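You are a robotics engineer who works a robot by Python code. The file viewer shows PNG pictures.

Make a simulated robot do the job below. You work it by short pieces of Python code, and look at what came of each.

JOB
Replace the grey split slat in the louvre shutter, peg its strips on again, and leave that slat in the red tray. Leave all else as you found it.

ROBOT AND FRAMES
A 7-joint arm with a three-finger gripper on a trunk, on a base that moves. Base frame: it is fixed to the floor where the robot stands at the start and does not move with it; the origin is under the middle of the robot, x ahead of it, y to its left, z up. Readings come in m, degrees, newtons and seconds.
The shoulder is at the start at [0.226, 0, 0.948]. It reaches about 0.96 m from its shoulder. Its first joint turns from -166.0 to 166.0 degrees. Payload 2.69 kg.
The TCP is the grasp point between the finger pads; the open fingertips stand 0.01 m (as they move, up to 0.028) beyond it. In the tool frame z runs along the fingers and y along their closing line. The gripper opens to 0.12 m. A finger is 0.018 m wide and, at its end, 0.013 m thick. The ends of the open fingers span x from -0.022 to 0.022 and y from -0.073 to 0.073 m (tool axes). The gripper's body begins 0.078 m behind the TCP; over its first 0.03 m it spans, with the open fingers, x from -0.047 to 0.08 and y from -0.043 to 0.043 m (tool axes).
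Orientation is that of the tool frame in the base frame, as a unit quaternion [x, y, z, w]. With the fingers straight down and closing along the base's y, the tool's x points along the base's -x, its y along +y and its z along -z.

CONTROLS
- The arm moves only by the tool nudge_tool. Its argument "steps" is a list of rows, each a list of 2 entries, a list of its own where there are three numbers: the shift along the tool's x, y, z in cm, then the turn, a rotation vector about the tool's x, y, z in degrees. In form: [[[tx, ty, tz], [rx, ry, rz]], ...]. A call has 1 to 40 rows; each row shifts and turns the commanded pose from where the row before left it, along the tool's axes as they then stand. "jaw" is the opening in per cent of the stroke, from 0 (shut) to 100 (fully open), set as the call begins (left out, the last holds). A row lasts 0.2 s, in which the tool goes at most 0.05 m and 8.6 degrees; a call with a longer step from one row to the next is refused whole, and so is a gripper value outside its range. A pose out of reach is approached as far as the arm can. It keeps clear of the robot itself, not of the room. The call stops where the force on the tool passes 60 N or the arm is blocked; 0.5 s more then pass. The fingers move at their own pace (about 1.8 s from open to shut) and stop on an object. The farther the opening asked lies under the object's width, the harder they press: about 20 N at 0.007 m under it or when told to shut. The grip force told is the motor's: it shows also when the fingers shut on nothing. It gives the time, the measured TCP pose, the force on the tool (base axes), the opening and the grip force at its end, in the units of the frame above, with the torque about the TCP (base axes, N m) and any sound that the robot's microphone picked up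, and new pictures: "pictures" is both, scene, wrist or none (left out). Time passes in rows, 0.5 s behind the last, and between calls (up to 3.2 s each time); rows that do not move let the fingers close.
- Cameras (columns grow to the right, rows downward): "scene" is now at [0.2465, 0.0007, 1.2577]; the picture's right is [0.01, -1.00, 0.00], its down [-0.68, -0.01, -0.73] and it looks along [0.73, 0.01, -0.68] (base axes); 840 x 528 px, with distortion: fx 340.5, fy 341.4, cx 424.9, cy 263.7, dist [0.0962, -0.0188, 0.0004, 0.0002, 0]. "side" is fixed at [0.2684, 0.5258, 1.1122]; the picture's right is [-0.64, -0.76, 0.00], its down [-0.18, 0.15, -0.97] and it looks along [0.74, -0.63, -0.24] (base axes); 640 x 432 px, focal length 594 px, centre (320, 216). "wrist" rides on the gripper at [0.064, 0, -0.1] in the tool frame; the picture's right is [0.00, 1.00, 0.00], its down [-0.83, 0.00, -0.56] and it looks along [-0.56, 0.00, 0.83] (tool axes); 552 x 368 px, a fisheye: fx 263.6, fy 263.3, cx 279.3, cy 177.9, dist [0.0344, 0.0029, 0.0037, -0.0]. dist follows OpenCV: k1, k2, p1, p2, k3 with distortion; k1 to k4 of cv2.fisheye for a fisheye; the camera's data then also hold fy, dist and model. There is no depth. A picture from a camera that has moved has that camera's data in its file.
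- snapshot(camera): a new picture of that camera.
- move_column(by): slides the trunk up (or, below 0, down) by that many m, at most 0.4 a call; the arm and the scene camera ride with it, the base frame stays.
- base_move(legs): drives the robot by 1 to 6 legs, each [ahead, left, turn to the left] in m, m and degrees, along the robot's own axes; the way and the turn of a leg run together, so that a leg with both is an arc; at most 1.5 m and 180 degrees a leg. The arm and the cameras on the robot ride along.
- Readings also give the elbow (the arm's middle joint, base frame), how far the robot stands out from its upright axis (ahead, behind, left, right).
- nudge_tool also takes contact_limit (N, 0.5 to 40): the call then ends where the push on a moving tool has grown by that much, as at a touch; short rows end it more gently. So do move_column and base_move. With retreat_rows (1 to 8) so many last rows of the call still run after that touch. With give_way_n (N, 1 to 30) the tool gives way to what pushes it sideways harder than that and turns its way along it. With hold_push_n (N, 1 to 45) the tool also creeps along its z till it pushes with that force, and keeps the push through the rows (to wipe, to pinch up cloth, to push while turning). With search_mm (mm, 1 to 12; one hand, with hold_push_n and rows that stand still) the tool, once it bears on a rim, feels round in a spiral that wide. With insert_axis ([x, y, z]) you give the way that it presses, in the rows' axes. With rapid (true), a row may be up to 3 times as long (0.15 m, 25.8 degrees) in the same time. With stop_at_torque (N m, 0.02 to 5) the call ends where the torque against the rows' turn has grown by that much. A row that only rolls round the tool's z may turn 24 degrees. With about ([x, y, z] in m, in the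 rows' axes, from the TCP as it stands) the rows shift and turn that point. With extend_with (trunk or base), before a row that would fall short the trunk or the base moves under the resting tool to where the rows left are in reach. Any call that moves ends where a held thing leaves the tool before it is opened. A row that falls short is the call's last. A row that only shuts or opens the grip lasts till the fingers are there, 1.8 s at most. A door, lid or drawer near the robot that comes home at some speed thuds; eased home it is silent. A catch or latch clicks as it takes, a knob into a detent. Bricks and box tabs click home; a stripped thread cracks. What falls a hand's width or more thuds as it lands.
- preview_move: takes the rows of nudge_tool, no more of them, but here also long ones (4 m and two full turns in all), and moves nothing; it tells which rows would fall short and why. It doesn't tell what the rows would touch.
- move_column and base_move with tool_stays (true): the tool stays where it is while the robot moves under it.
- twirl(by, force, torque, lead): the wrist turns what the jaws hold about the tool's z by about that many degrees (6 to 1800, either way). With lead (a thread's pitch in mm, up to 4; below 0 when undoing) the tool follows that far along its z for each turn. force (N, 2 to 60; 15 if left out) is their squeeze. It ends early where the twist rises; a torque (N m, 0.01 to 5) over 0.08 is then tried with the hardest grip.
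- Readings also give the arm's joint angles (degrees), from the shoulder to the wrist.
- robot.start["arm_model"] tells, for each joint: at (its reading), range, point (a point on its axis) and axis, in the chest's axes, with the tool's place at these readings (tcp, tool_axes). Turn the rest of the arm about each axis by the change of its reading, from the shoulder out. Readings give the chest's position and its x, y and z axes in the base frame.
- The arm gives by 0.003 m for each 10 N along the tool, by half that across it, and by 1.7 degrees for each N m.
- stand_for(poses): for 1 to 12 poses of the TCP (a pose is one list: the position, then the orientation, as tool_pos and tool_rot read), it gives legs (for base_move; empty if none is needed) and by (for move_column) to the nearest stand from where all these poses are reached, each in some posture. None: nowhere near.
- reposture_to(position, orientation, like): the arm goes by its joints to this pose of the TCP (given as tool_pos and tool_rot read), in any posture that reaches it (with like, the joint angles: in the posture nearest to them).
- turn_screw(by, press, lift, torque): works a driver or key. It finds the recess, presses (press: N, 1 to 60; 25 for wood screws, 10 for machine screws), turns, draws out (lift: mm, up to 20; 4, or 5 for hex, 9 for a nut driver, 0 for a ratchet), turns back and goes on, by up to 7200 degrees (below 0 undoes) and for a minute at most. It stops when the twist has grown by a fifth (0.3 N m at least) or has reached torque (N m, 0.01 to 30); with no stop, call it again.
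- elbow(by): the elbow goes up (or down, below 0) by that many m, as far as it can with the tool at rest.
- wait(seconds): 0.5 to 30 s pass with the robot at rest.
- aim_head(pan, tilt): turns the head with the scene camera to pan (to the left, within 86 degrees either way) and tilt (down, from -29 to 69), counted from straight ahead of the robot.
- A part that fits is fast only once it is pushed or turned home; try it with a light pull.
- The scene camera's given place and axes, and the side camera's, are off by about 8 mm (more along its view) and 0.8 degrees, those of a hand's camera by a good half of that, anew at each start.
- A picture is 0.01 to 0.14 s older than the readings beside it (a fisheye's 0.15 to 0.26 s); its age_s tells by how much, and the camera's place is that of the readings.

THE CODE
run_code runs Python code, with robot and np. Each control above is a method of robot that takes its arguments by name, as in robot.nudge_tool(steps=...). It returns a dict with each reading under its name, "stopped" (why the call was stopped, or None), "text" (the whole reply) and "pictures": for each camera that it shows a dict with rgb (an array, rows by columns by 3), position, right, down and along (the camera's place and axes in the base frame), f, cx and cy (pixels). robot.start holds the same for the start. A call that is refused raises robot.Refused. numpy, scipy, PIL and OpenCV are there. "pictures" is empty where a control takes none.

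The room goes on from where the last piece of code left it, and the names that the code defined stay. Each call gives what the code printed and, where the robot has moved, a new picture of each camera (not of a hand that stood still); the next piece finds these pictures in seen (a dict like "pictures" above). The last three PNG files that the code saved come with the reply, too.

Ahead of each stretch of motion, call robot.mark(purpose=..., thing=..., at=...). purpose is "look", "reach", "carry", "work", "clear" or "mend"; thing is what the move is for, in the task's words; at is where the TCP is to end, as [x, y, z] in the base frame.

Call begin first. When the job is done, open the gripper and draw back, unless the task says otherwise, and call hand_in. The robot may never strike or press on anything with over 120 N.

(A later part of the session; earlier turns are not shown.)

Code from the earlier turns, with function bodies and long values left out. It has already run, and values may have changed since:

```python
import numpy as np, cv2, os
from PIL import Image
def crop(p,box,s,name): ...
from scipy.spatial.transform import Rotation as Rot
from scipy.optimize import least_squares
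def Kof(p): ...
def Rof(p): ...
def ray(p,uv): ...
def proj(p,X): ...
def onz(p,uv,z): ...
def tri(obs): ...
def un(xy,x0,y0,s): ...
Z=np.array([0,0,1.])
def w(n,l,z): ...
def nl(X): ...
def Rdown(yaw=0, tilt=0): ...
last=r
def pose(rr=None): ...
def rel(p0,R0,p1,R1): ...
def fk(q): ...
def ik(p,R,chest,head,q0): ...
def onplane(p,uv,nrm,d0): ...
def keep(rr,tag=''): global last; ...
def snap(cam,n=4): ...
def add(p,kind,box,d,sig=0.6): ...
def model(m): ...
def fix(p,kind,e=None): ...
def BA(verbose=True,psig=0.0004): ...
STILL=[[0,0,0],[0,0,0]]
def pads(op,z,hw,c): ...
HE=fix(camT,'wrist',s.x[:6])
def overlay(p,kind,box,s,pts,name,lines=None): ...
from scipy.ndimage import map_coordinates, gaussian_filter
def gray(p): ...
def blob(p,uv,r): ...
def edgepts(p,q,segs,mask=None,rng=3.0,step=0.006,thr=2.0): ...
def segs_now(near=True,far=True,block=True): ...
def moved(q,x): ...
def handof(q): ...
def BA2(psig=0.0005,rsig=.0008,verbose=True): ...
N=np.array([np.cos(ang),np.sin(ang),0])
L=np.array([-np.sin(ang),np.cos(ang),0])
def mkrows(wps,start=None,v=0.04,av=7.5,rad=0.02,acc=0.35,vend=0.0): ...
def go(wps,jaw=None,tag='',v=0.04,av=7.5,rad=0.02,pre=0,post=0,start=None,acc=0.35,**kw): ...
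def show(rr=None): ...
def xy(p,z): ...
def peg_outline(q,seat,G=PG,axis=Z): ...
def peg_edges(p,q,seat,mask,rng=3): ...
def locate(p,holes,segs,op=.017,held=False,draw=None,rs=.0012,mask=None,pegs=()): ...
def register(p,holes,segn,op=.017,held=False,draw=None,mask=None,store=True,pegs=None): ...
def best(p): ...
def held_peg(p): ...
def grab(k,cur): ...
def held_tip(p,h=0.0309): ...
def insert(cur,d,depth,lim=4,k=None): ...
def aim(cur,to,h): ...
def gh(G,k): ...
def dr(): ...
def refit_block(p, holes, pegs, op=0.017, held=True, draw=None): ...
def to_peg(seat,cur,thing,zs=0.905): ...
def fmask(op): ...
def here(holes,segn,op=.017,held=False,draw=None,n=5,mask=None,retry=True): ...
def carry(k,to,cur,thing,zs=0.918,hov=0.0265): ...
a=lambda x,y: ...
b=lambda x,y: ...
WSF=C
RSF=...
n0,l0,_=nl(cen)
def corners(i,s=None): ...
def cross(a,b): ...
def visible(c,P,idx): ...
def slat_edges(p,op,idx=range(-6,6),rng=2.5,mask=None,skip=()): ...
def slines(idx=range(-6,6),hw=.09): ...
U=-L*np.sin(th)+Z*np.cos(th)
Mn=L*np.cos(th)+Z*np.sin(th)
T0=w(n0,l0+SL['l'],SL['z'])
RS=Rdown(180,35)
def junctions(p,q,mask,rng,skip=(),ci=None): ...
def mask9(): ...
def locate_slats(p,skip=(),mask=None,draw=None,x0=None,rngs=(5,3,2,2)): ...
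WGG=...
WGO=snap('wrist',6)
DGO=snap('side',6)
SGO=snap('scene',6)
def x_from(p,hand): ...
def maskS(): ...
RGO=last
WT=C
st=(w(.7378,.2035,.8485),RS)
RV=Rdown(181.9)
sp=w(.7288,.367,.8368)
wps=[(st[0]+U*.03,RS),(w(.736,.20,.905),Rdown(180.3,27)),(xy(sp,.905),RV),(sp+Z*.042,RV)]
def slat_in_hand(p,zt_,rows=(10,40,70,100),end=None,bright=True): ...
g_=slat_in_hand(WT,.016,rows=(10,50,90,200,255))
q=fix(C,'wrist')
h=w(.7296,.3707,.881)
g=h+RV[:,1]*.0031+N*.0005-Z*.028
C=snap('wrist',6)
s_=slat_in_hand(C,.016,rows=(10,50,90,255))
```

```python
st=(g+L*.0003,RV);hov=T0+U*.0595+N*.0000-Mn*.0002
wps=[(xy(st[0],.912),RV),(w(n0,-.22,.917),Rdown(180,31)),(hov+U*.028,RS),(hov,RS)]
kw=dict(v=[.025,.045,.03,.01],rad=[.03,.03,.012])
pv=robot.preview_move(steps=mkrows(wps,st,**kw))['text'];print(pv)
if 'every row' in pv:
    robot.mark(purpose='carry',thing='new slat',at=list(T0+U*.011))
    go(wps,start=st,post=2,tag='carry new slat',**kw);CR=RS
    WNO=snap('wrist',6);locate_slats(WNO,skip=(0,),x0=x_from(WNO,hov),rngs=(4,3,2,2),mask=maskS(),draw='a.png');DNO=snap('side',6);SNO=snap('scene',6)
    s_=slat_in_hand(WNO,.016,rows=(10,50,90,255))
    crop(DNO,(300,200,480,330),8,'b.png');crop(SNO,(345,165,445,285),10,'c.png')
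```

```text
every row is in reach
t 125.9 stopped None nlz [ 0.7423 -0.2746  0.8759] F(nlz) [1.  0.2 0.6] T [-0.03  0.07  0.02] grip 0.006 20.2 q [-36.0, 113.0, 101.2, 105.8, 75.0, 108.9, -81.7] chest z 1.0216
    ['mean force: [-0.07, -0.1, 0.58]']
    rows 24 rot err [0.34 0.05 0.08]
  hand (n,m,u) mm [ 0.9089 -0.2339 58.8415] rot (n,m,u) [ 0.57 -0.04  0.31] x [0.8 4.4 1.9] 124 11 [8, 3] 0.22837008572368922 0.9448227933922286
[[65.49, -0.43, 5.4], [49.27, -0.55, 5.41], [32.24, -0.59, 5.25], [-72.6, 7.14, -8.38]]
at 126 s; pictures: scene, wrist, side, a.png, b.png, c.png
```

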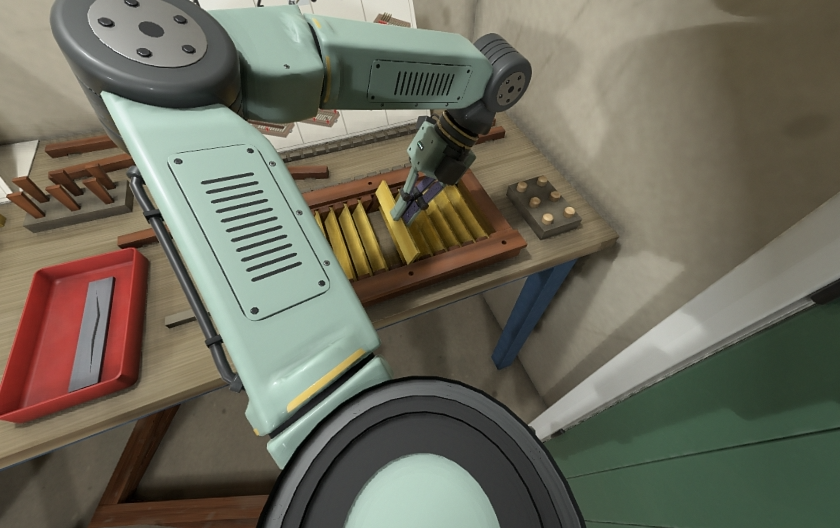

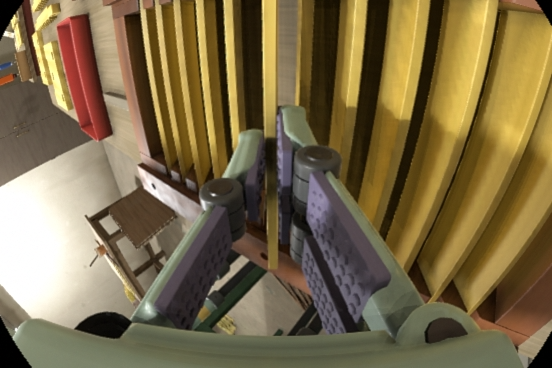

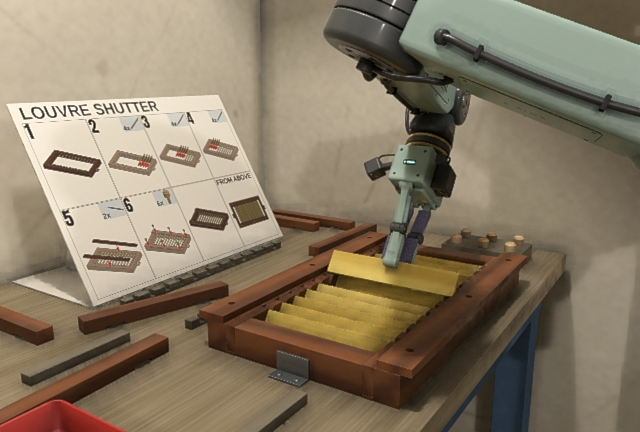

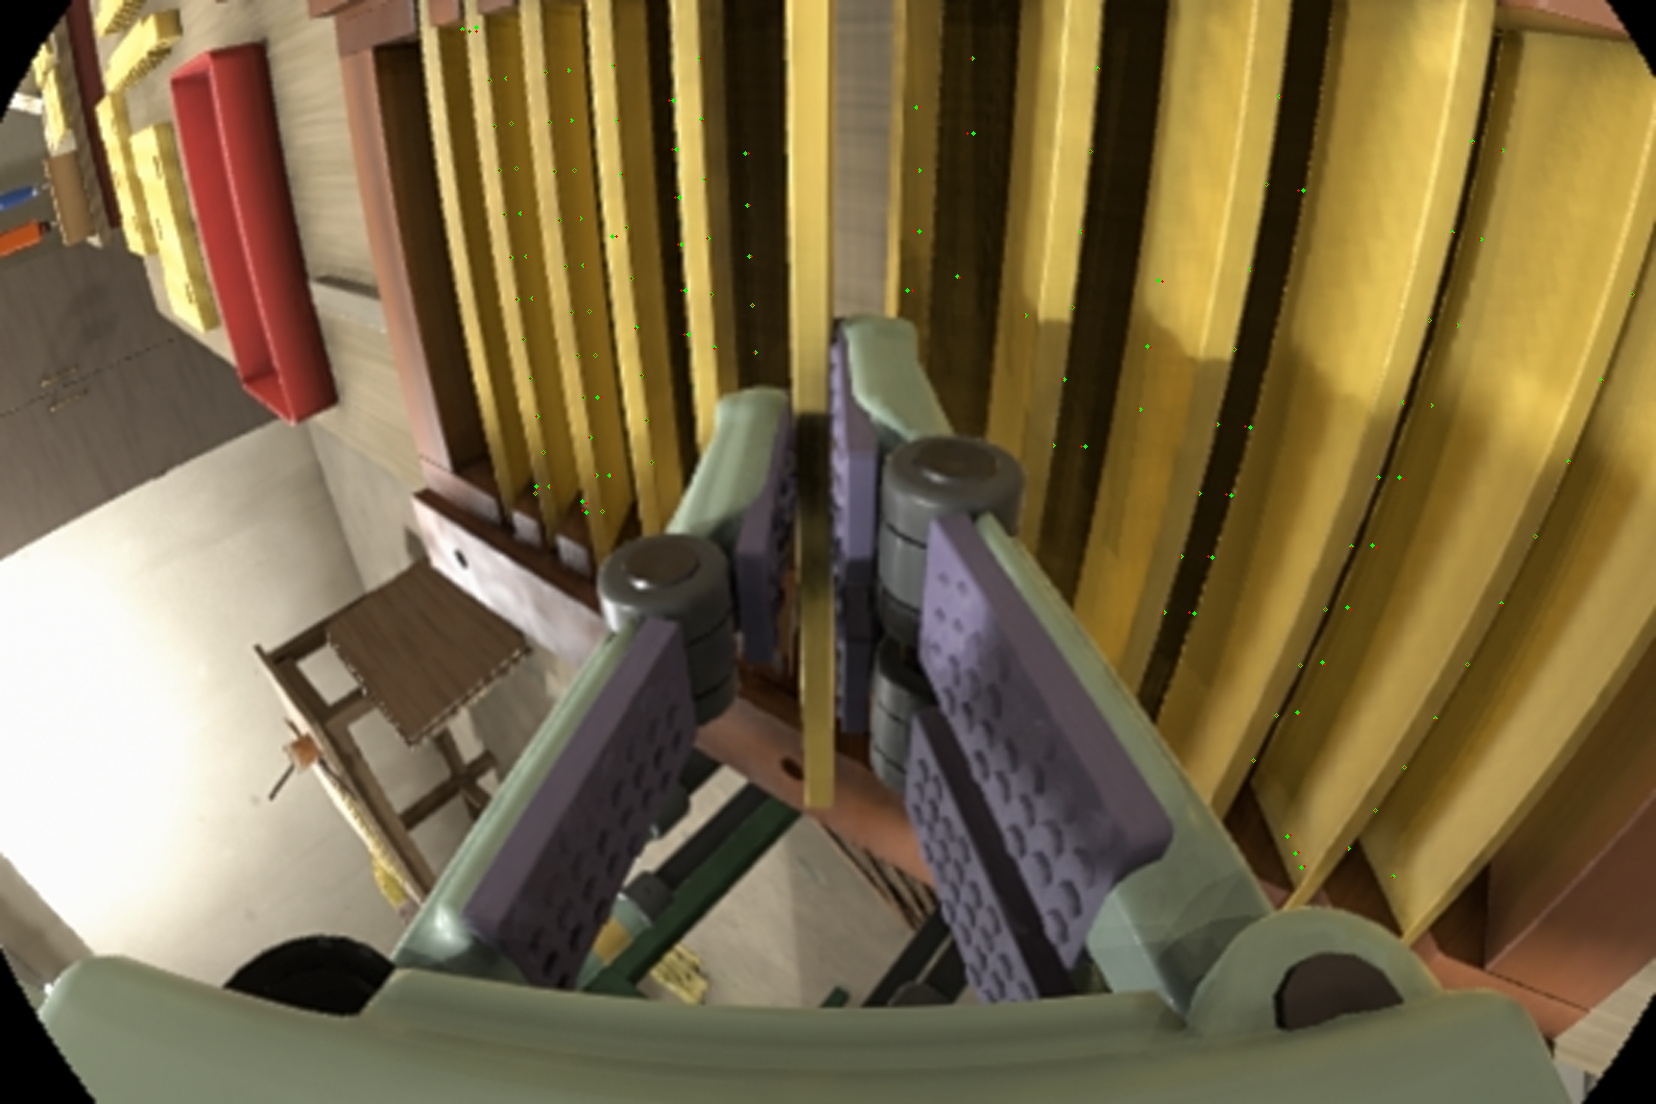

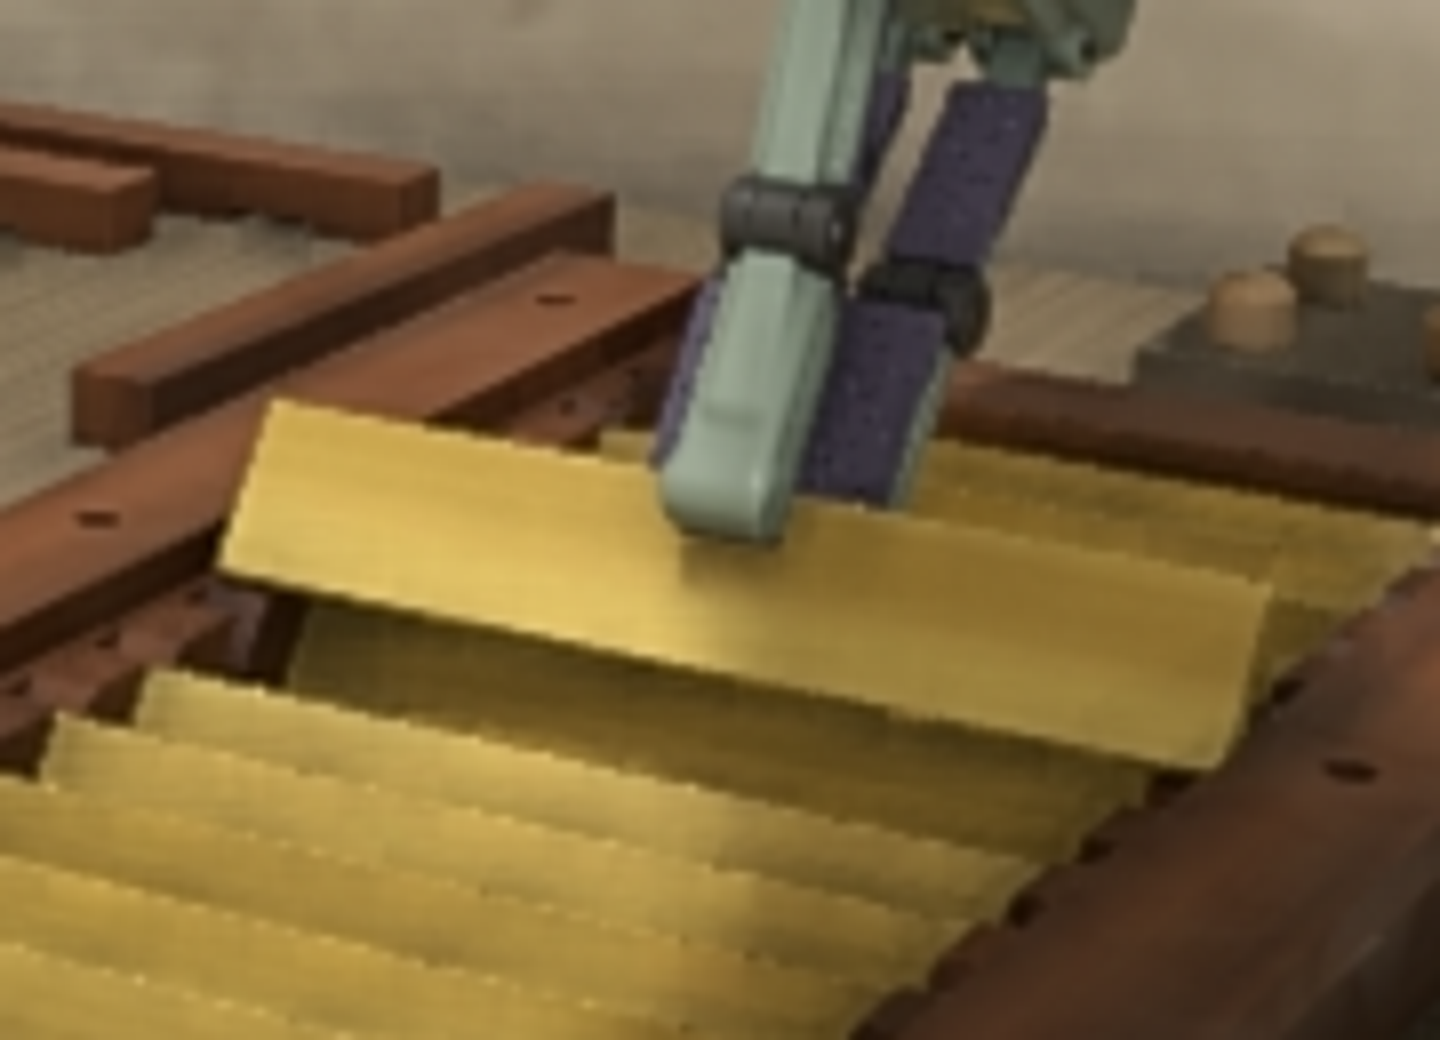

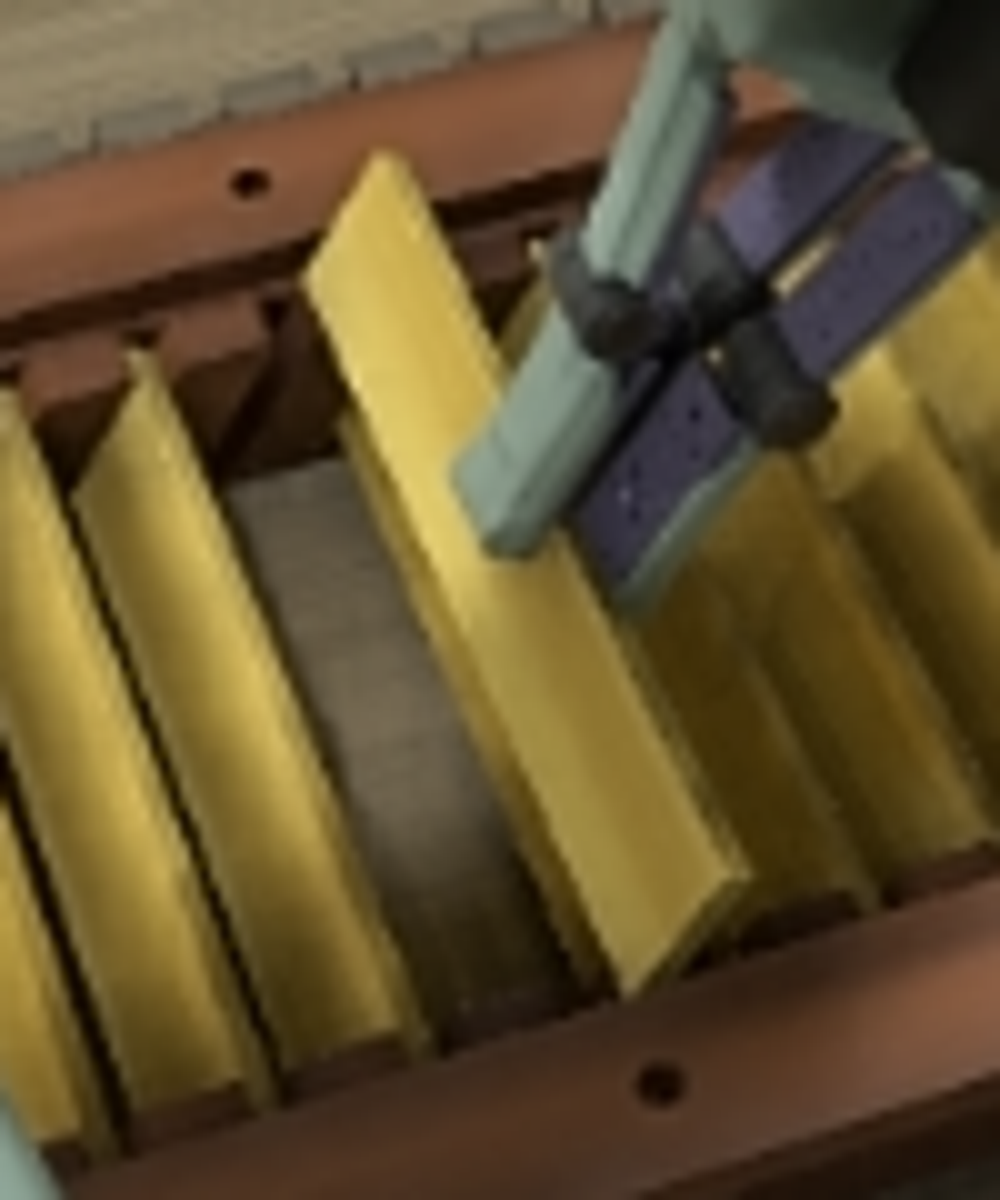

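```python
dr_=pose()[0]-pose(RGO)[0];print('reading diff n,m,u',np.array([dr_@N,dr_@Mn,dr_@U])*1000)
locate_slats(WNO,skip=(0,),x0=x_from(WNO,WGO['hand'][0]+dr_),rngs=(3,3,2,2),mask=maskS(),draw='a.png')
# outline fit of a held slat in the two far cameras
SLEN=.1805;SW=.032;ST=.0057
def slat_box(c,R):
    # c: middle of the top face; columns of R: length, normal, up
    return {(a,b,d):c+R@np.array([a*SLEN/2,b*ST/2,-d*SW]) for a in(-1,1) for b in(-1,1) for d in(0,1)}
R_sl=np.array([N,Mn,U]).T
def fit_outline(cams,c,name=None,rngs=(4,3,2,1.5)):
    x=np.zeros(6)
    for rng in rngs:
        Rr=Rot.from_rotvec(R_sl@x[3:]).as_matrix()@R_sl;cc=c+R_sl@x[:3];B=slat_box(cc,Rr);EE=[]
        for p,kind,segs in cams:
            q=fix(p,kind);E=[]
            for a,b,t0,t1 in segs:
                A_,B_=B[a],B[b];E+=edgepts(p,q,[(A_+(B_-A_)*t0,A_+(B_-A_)*t1)],None,rng=rng,step=.003,thr=3)
            EE.append((q,np.array([Rr.T@(e[0]-cc) for e in E]),np.array([e[1] for e in E]),np.array([e[2] for e in E])))
        def f(x):
            Rr=Rot.from_rotvec(R_sl@x[3:]).as_matrix()@R_sl;cc=c+R_sl@x[:3]
            return np.concatenate([((proj(q,cc+Xl@Rr.T)-v)*nv).sum(1)/.3 for q,Xl,v,nv in EE]+[x[3:]/[.01,.02,.02],x[:3]/.005])
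        s=least_squares(f,x,x_scale=.001,loss='cauchy');x=s.x
    Rr=Rot.from_rotvec(R_sl@x[3:]).as_matrix()@R_sl;cc=c+R_sl@x[:3];B=slat_box(cc,Rr)
    print(' top middle (n,m,u)',(R_sl.T@(cc-T0)*1000).round(2),'rot',np.degrees(x[3:]).round(2),'res',np.median(np.abs(s.fun))*.3,'| bottom corners',[(R_sl.T@((B[(a,1,1)]+B[(a,-1,1)])/2-T0)*1000).round(1).tolist() for a in(-1,1)])
    if name:
        ims=[]
        for (p,kind,segs),box,s_ in zip(cams,[(315,235,475,305),(360,170,430,275)],(9,9)):
            overlay(p,kind,box,s_,[],'t.png',[(B[a],B[b]) for a,b,_,_ in segs]);ims.append(np.array(Image.open('t.png')))
        H_=max(i.shape[0] for i in ims);Image.fromarray(np.hstack([np.pad(i,((0,H_-i.shape[0]),(0,0),(0,0))) for i in ims])).save(name);os.remove('t.png')
    return cc,Rr
sideS=[((1,1,0),(1,1,1),.15,.85),((-1,1,1),(1,1,1),.03,.97),((1,1,0),(-1,1,0),.03,.25),((1,1,0),(-1,1,0),.72,.97),((-1,-1,0),(-1,-1,1),.15,.85)]
sceneS=[((1,1,0),(1,1,1),.15,.85),((-1,1,1),(1,1,1),.03,.97),((1,-1,0),(-1,-1,0),.03,.25),((1,-1,0),(-1,-1,0),.7,.97),((-1,-1,0),(-1,-1,1),.15,.75)]
cg=fit_outline([(DGO,'side',sideS),(SGO,'scene',sceneS)],T0+U*.0415,'b.png')
cn=fit_outline([(DNO,'side',sideS),(SNO,'scene',sceneS)],T0+U*.041-Mn*.005+N*.001,'c.png')
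```

```text
reading diff n,m,u [-0.2139 -5.9551 -0.225 ]
  hand (n,m,u) mm [-0.3011 -5.6317 58.8202] rot (n,m,u) [0.6  0.03 0.28] x [-0.3 -0.1 -1.3] 171 10 [9, 1] 0.18067002713093772 0.1619467281723568
 top middle (n,m,u) [-1.22  3.85 41.1 ] rot [-0.56 -0.28 -1.32] res 0.15433561122770814 | bottom corners [[-91.3, 5.6, 8.7], [89.2, 1.5, 9.6]]
 top middle (n,m,u) [ 0.49 -3.9  40.92] rot [-1.01  0.13  0.07] res 0.06274224895319787 | bottom corners [[-89.8, -4.6, 9.1], [90.7, -4.4, 8.7]]
at 126 s; pictures: a.png
```

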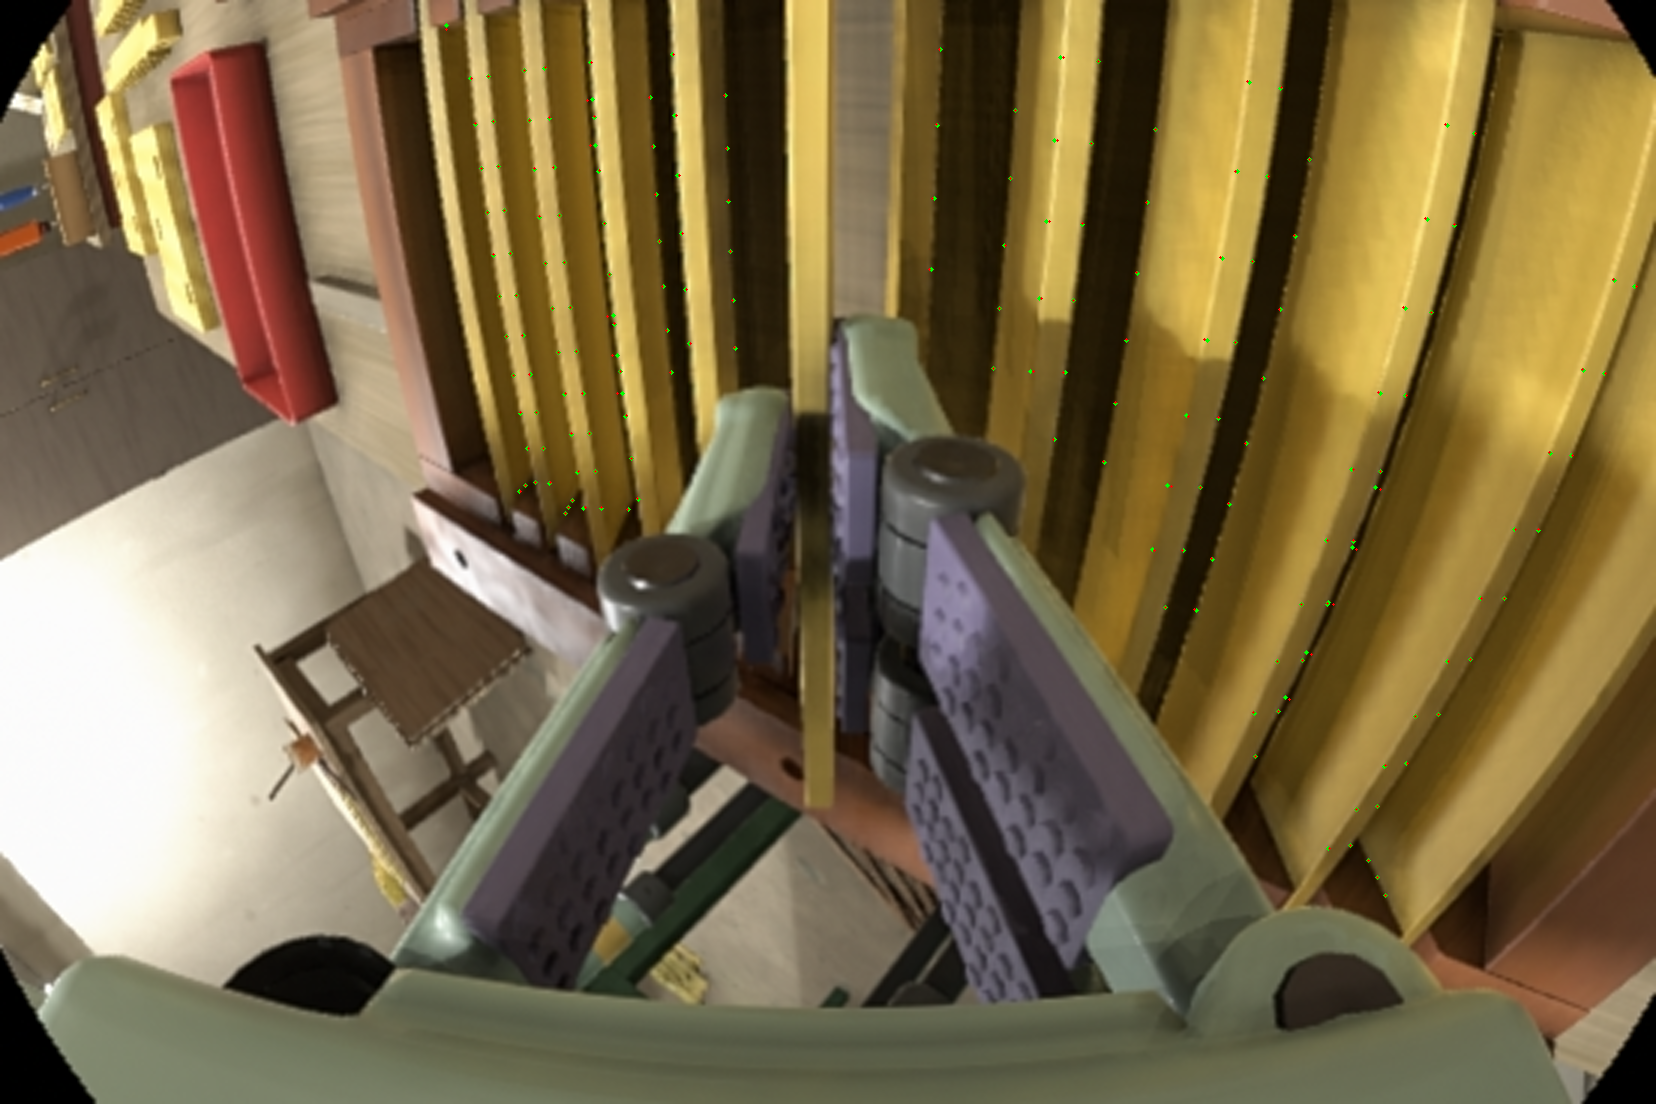

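View /workdir/runs/start0/b.png

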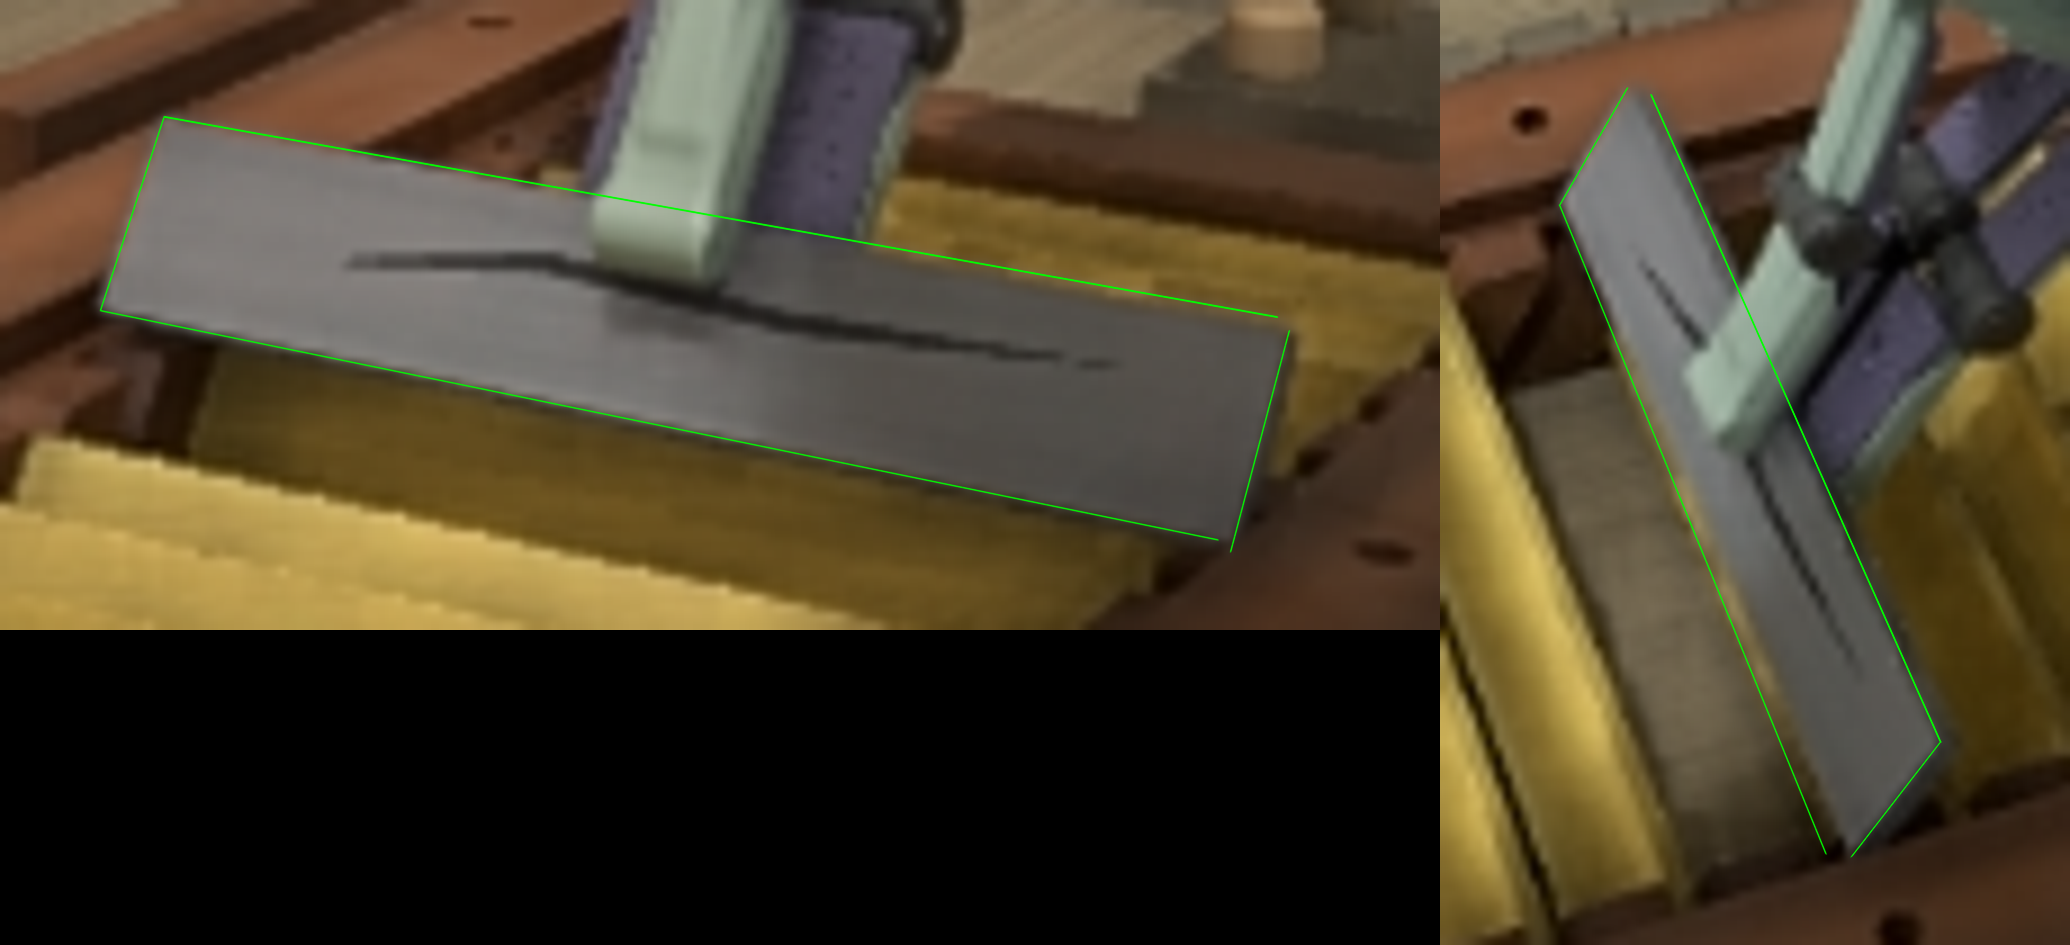

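View /workdir/runs/start0/c.png

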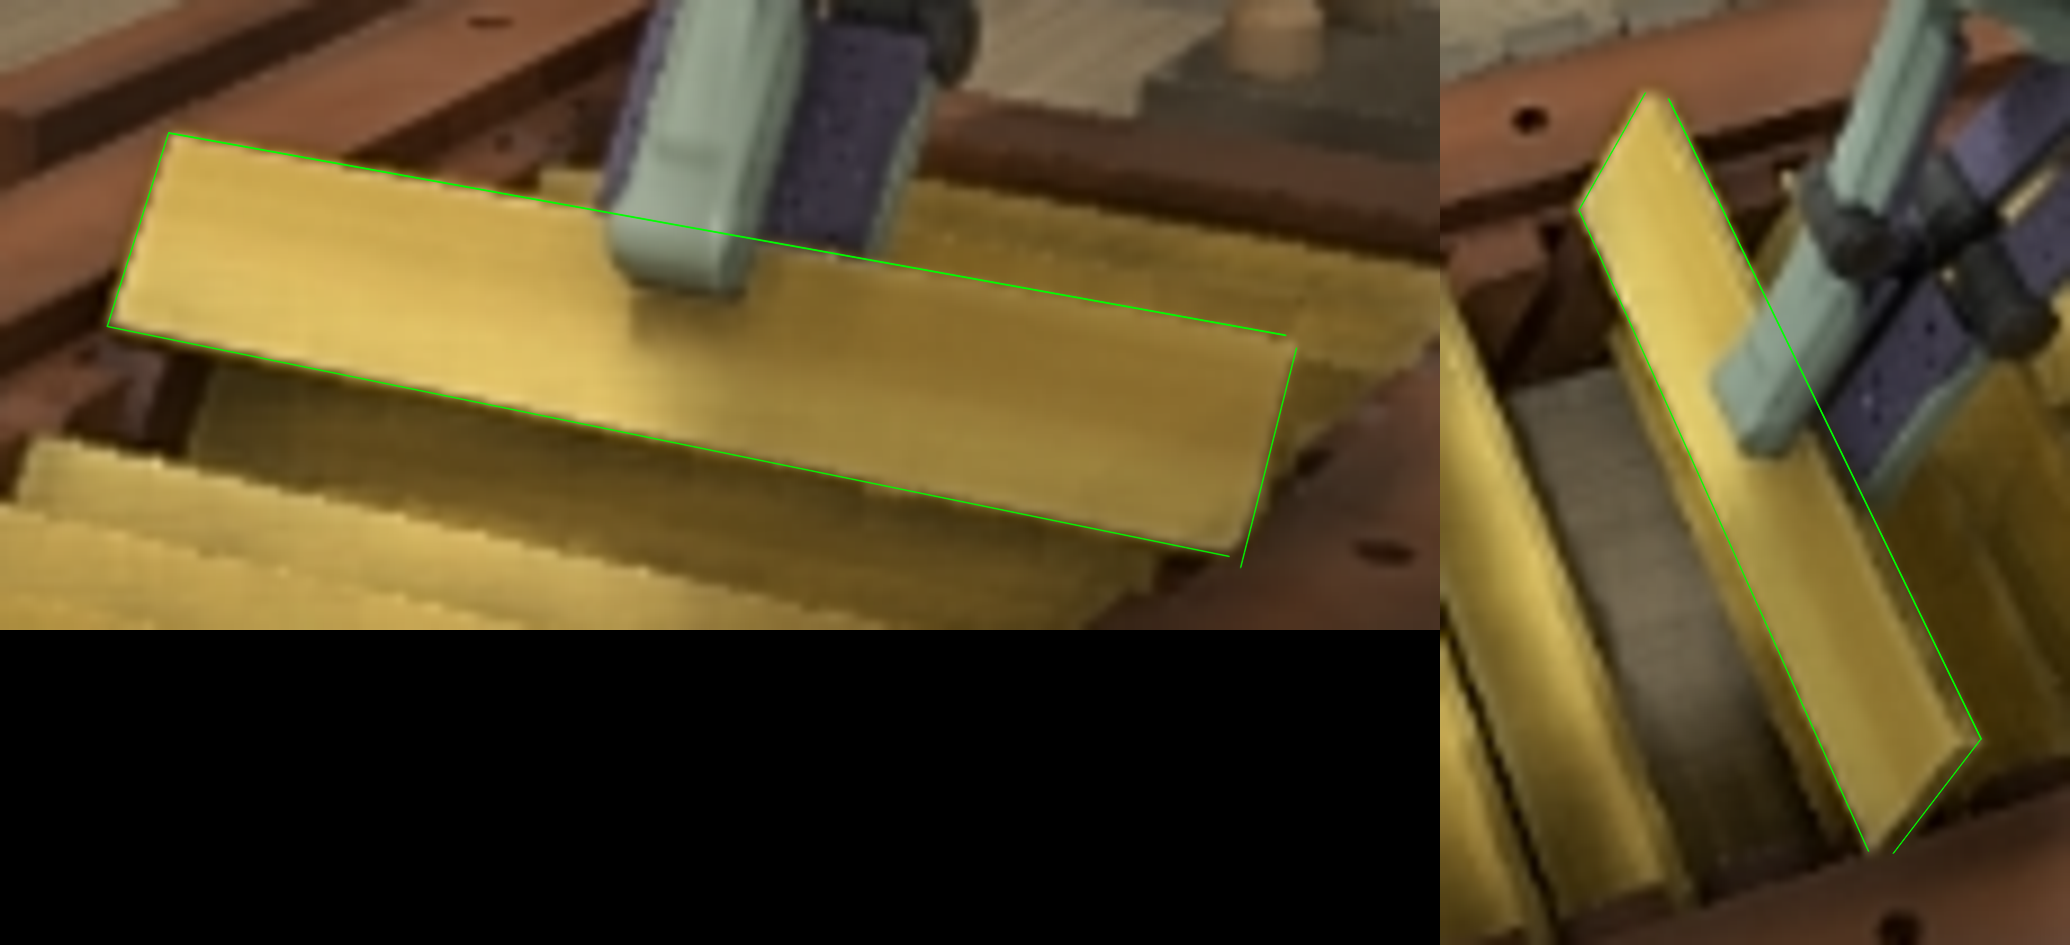

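```python
def fit_side(p,c,tag):
    x=np.zeros(3);q=fix(p,'side')
    segs=[((1,1,0),(1,1,1),.15,.85),((-1,1,1),(1,1,1),.03,.97),((1,1,0),(-1,1,0),.03,.25),((1,1,0),(-1,1,0),.72,.97),((-1,-1,0),(-1,-1,1),.15,.85)]
    for rng in (3,2,1.5):
        Rr=Rot.from_rotvec(Mn*x[2]).as_matrix()@R_sl;cc=c+N*x[0]+U*x[1];B=slat_box(cc,Rr);E=[];ids=[]
        for k,(a,b,t0,t1) in enumerate(segs):
            e=edgepts(p,q,[(B[a]+(B[b]-B[a])*t0,B[a]+(B[b]-B[a])*t1)],None,rng=rng,step=.002,thr=3);E+=e;ids+=[k]*len(e)
        Xl=np.array([Rr.T@(e[0]-cc) for e in E]);v=np.array([e[1] for e in E]);nv=np.array([e[2] for e in E]);ids=np.array(ids)
        f=lambda x:((proj(q,c+N*x[0]+U*x[1]+Xl@(Rot.from_rotvec(Mn*x[2]).as_matrix()@R_sl).T)-v)*nv).sum(1)/.3
        s=least_squares(f,x,x_scale=.001,loss='soft_l1');x=s.x
    print(tag,'n,u',(R_sl.T@(c+N*x[0]+U*x[1]-T0)*1000).round(2),'pitch',np.degrees(x[2]).round(2),[(int((ids==k).sum()),np.median(s.fun[ids==k]*.3).round(2)) for k in range(5)]);return x
fit_side(DGO,T0+U*.042+Mn*.0001,'grey');fit_side(DNO,T0+U*.042-Mn*.0051,'new ')
for p,nm in ((WGO,'grey'),(WNO,'new')):
    pr=p['avg'][255:285,271:275].mean(1);g_=np.linalg.norm(np.gradient(gaussian_filter(pr,(.6,0)),axis=0),axis=1);j=np.argmax(g_[8:22])+8;wv=np.clip(g_-g_[j]*.5,0,None)*(np.abs(np.arange(30)-j)<3);y=255+(wv*np.arange(30)).sum()/wv.sum();print(nm,y,onz(HE,(272.5,y),.016)*1000,onz(HE,(272.5,y),.017)*1000)
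crop(WGG,(240,235,310,310),12,'a.png');crop(WSF,(470,60,552,220),8,'b.png');crop(RSF,(300,20,360,110),14,'c.png')
```

```text
grey n,u [ 0.37  0.1  41.83] pitch -0.01 [(11, np.float64(0.21)), (84, np.float64(-0.12)), (19, np.float64(-0.14)), (22, np.float64(-0.52)), (11, np.float64(-0.19))]
new  n,u [ 0.79 -5.1  41.07] pitch 0.12 [(11, np.float64(0.02)), (84, np.float64(0.02)), (19, np.float64(0.04)), (22, np.float64(0.06)), (11, np.float64(-0.12))]
grey 274.8478738718012 [-95.0148  -0.6524  16.    ] [-96.4357  -0.6909  17.    ]
new 268.8720210015433 [-87.8036  -0.5384  16.    ] [-89.159   -0.5758  17.    ]
at 126 s; pictures: a.png, b.png, c.png
```

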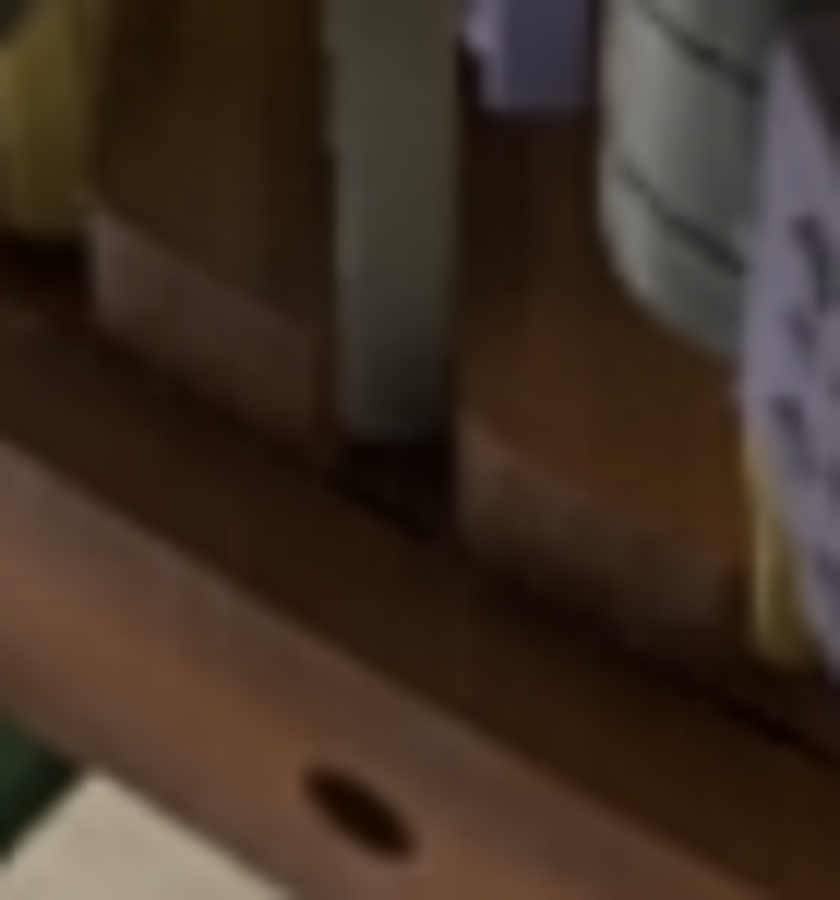

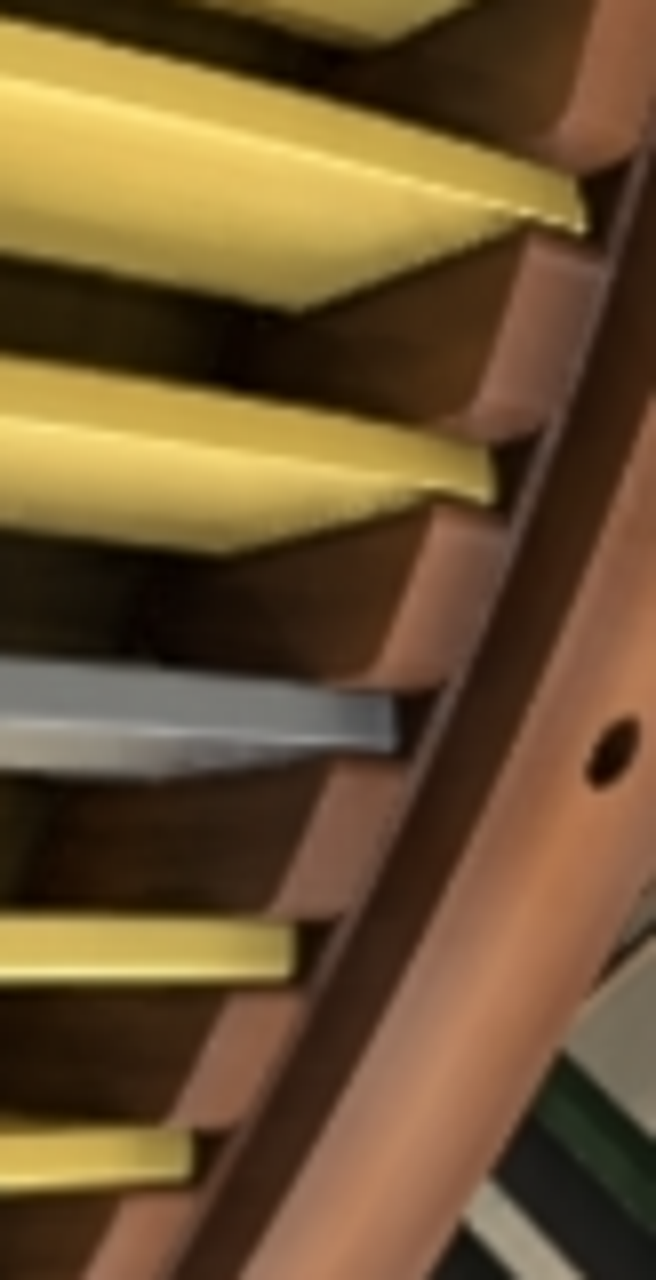

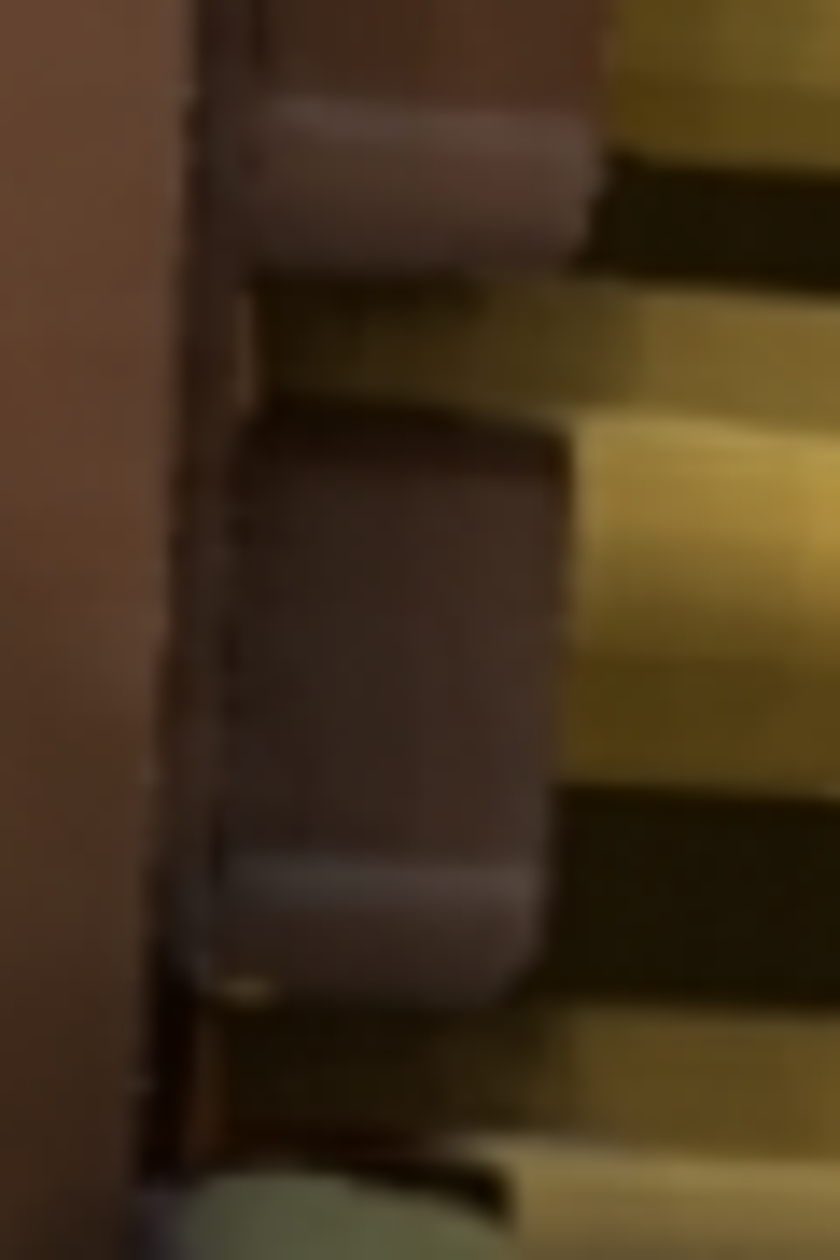

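```python
h=WNO['hand'][0];a=h+Mn*.0047-U*.002-N*.0002;b_=a-U*.0398
robot.mark(purpose='carry',thing='new slat',at=list(b_-U*.005))
go([(a,RS),(a-U*.012,RS),(b_,RS)],start=(h,RS),v=[.004,.003,.005],rad=[.001,0],contact_limit=5,tag='insert slat',post=1)
C=snap('wrist',6);dr_=pose()[0]-pose(RGO)[0];locate_slats(C,skip=(0,),x0=x_from(C,WGO['hand'][0]+dr_),rngs=(3,3,2,2),mask=maskS(),draw='a.png');Dn=snap('side',6)
crop(Dn,(300,200,480,330),8,'b.png')
```

```text
t 129.1 stopped None nlz [ 0.7422 -0.2463  0.8434] F(nlz) [ 0.4 -1.2  2.9] T [0.05 0.11 0.02] grip 0.006 19.5 q [-39.3, 111.4, 103.7, 109.3, 78.4, 105.9, -81.8] chest z 1.0217
    rows 15 rot err [ 0.33 -0.02 -0.06]
  hand (n,m,u) mm [-0.277  -0.5928 17.4661] rot (n,m,u) [ 0.55 -0.05  0.29] x [ 0.3  1.4 -0. ] 153 3 [3, 0] 0.13848407182815814 0.06232995582775497
at 129 s; pictures: scene, wrist, side, a.png, b.png
```

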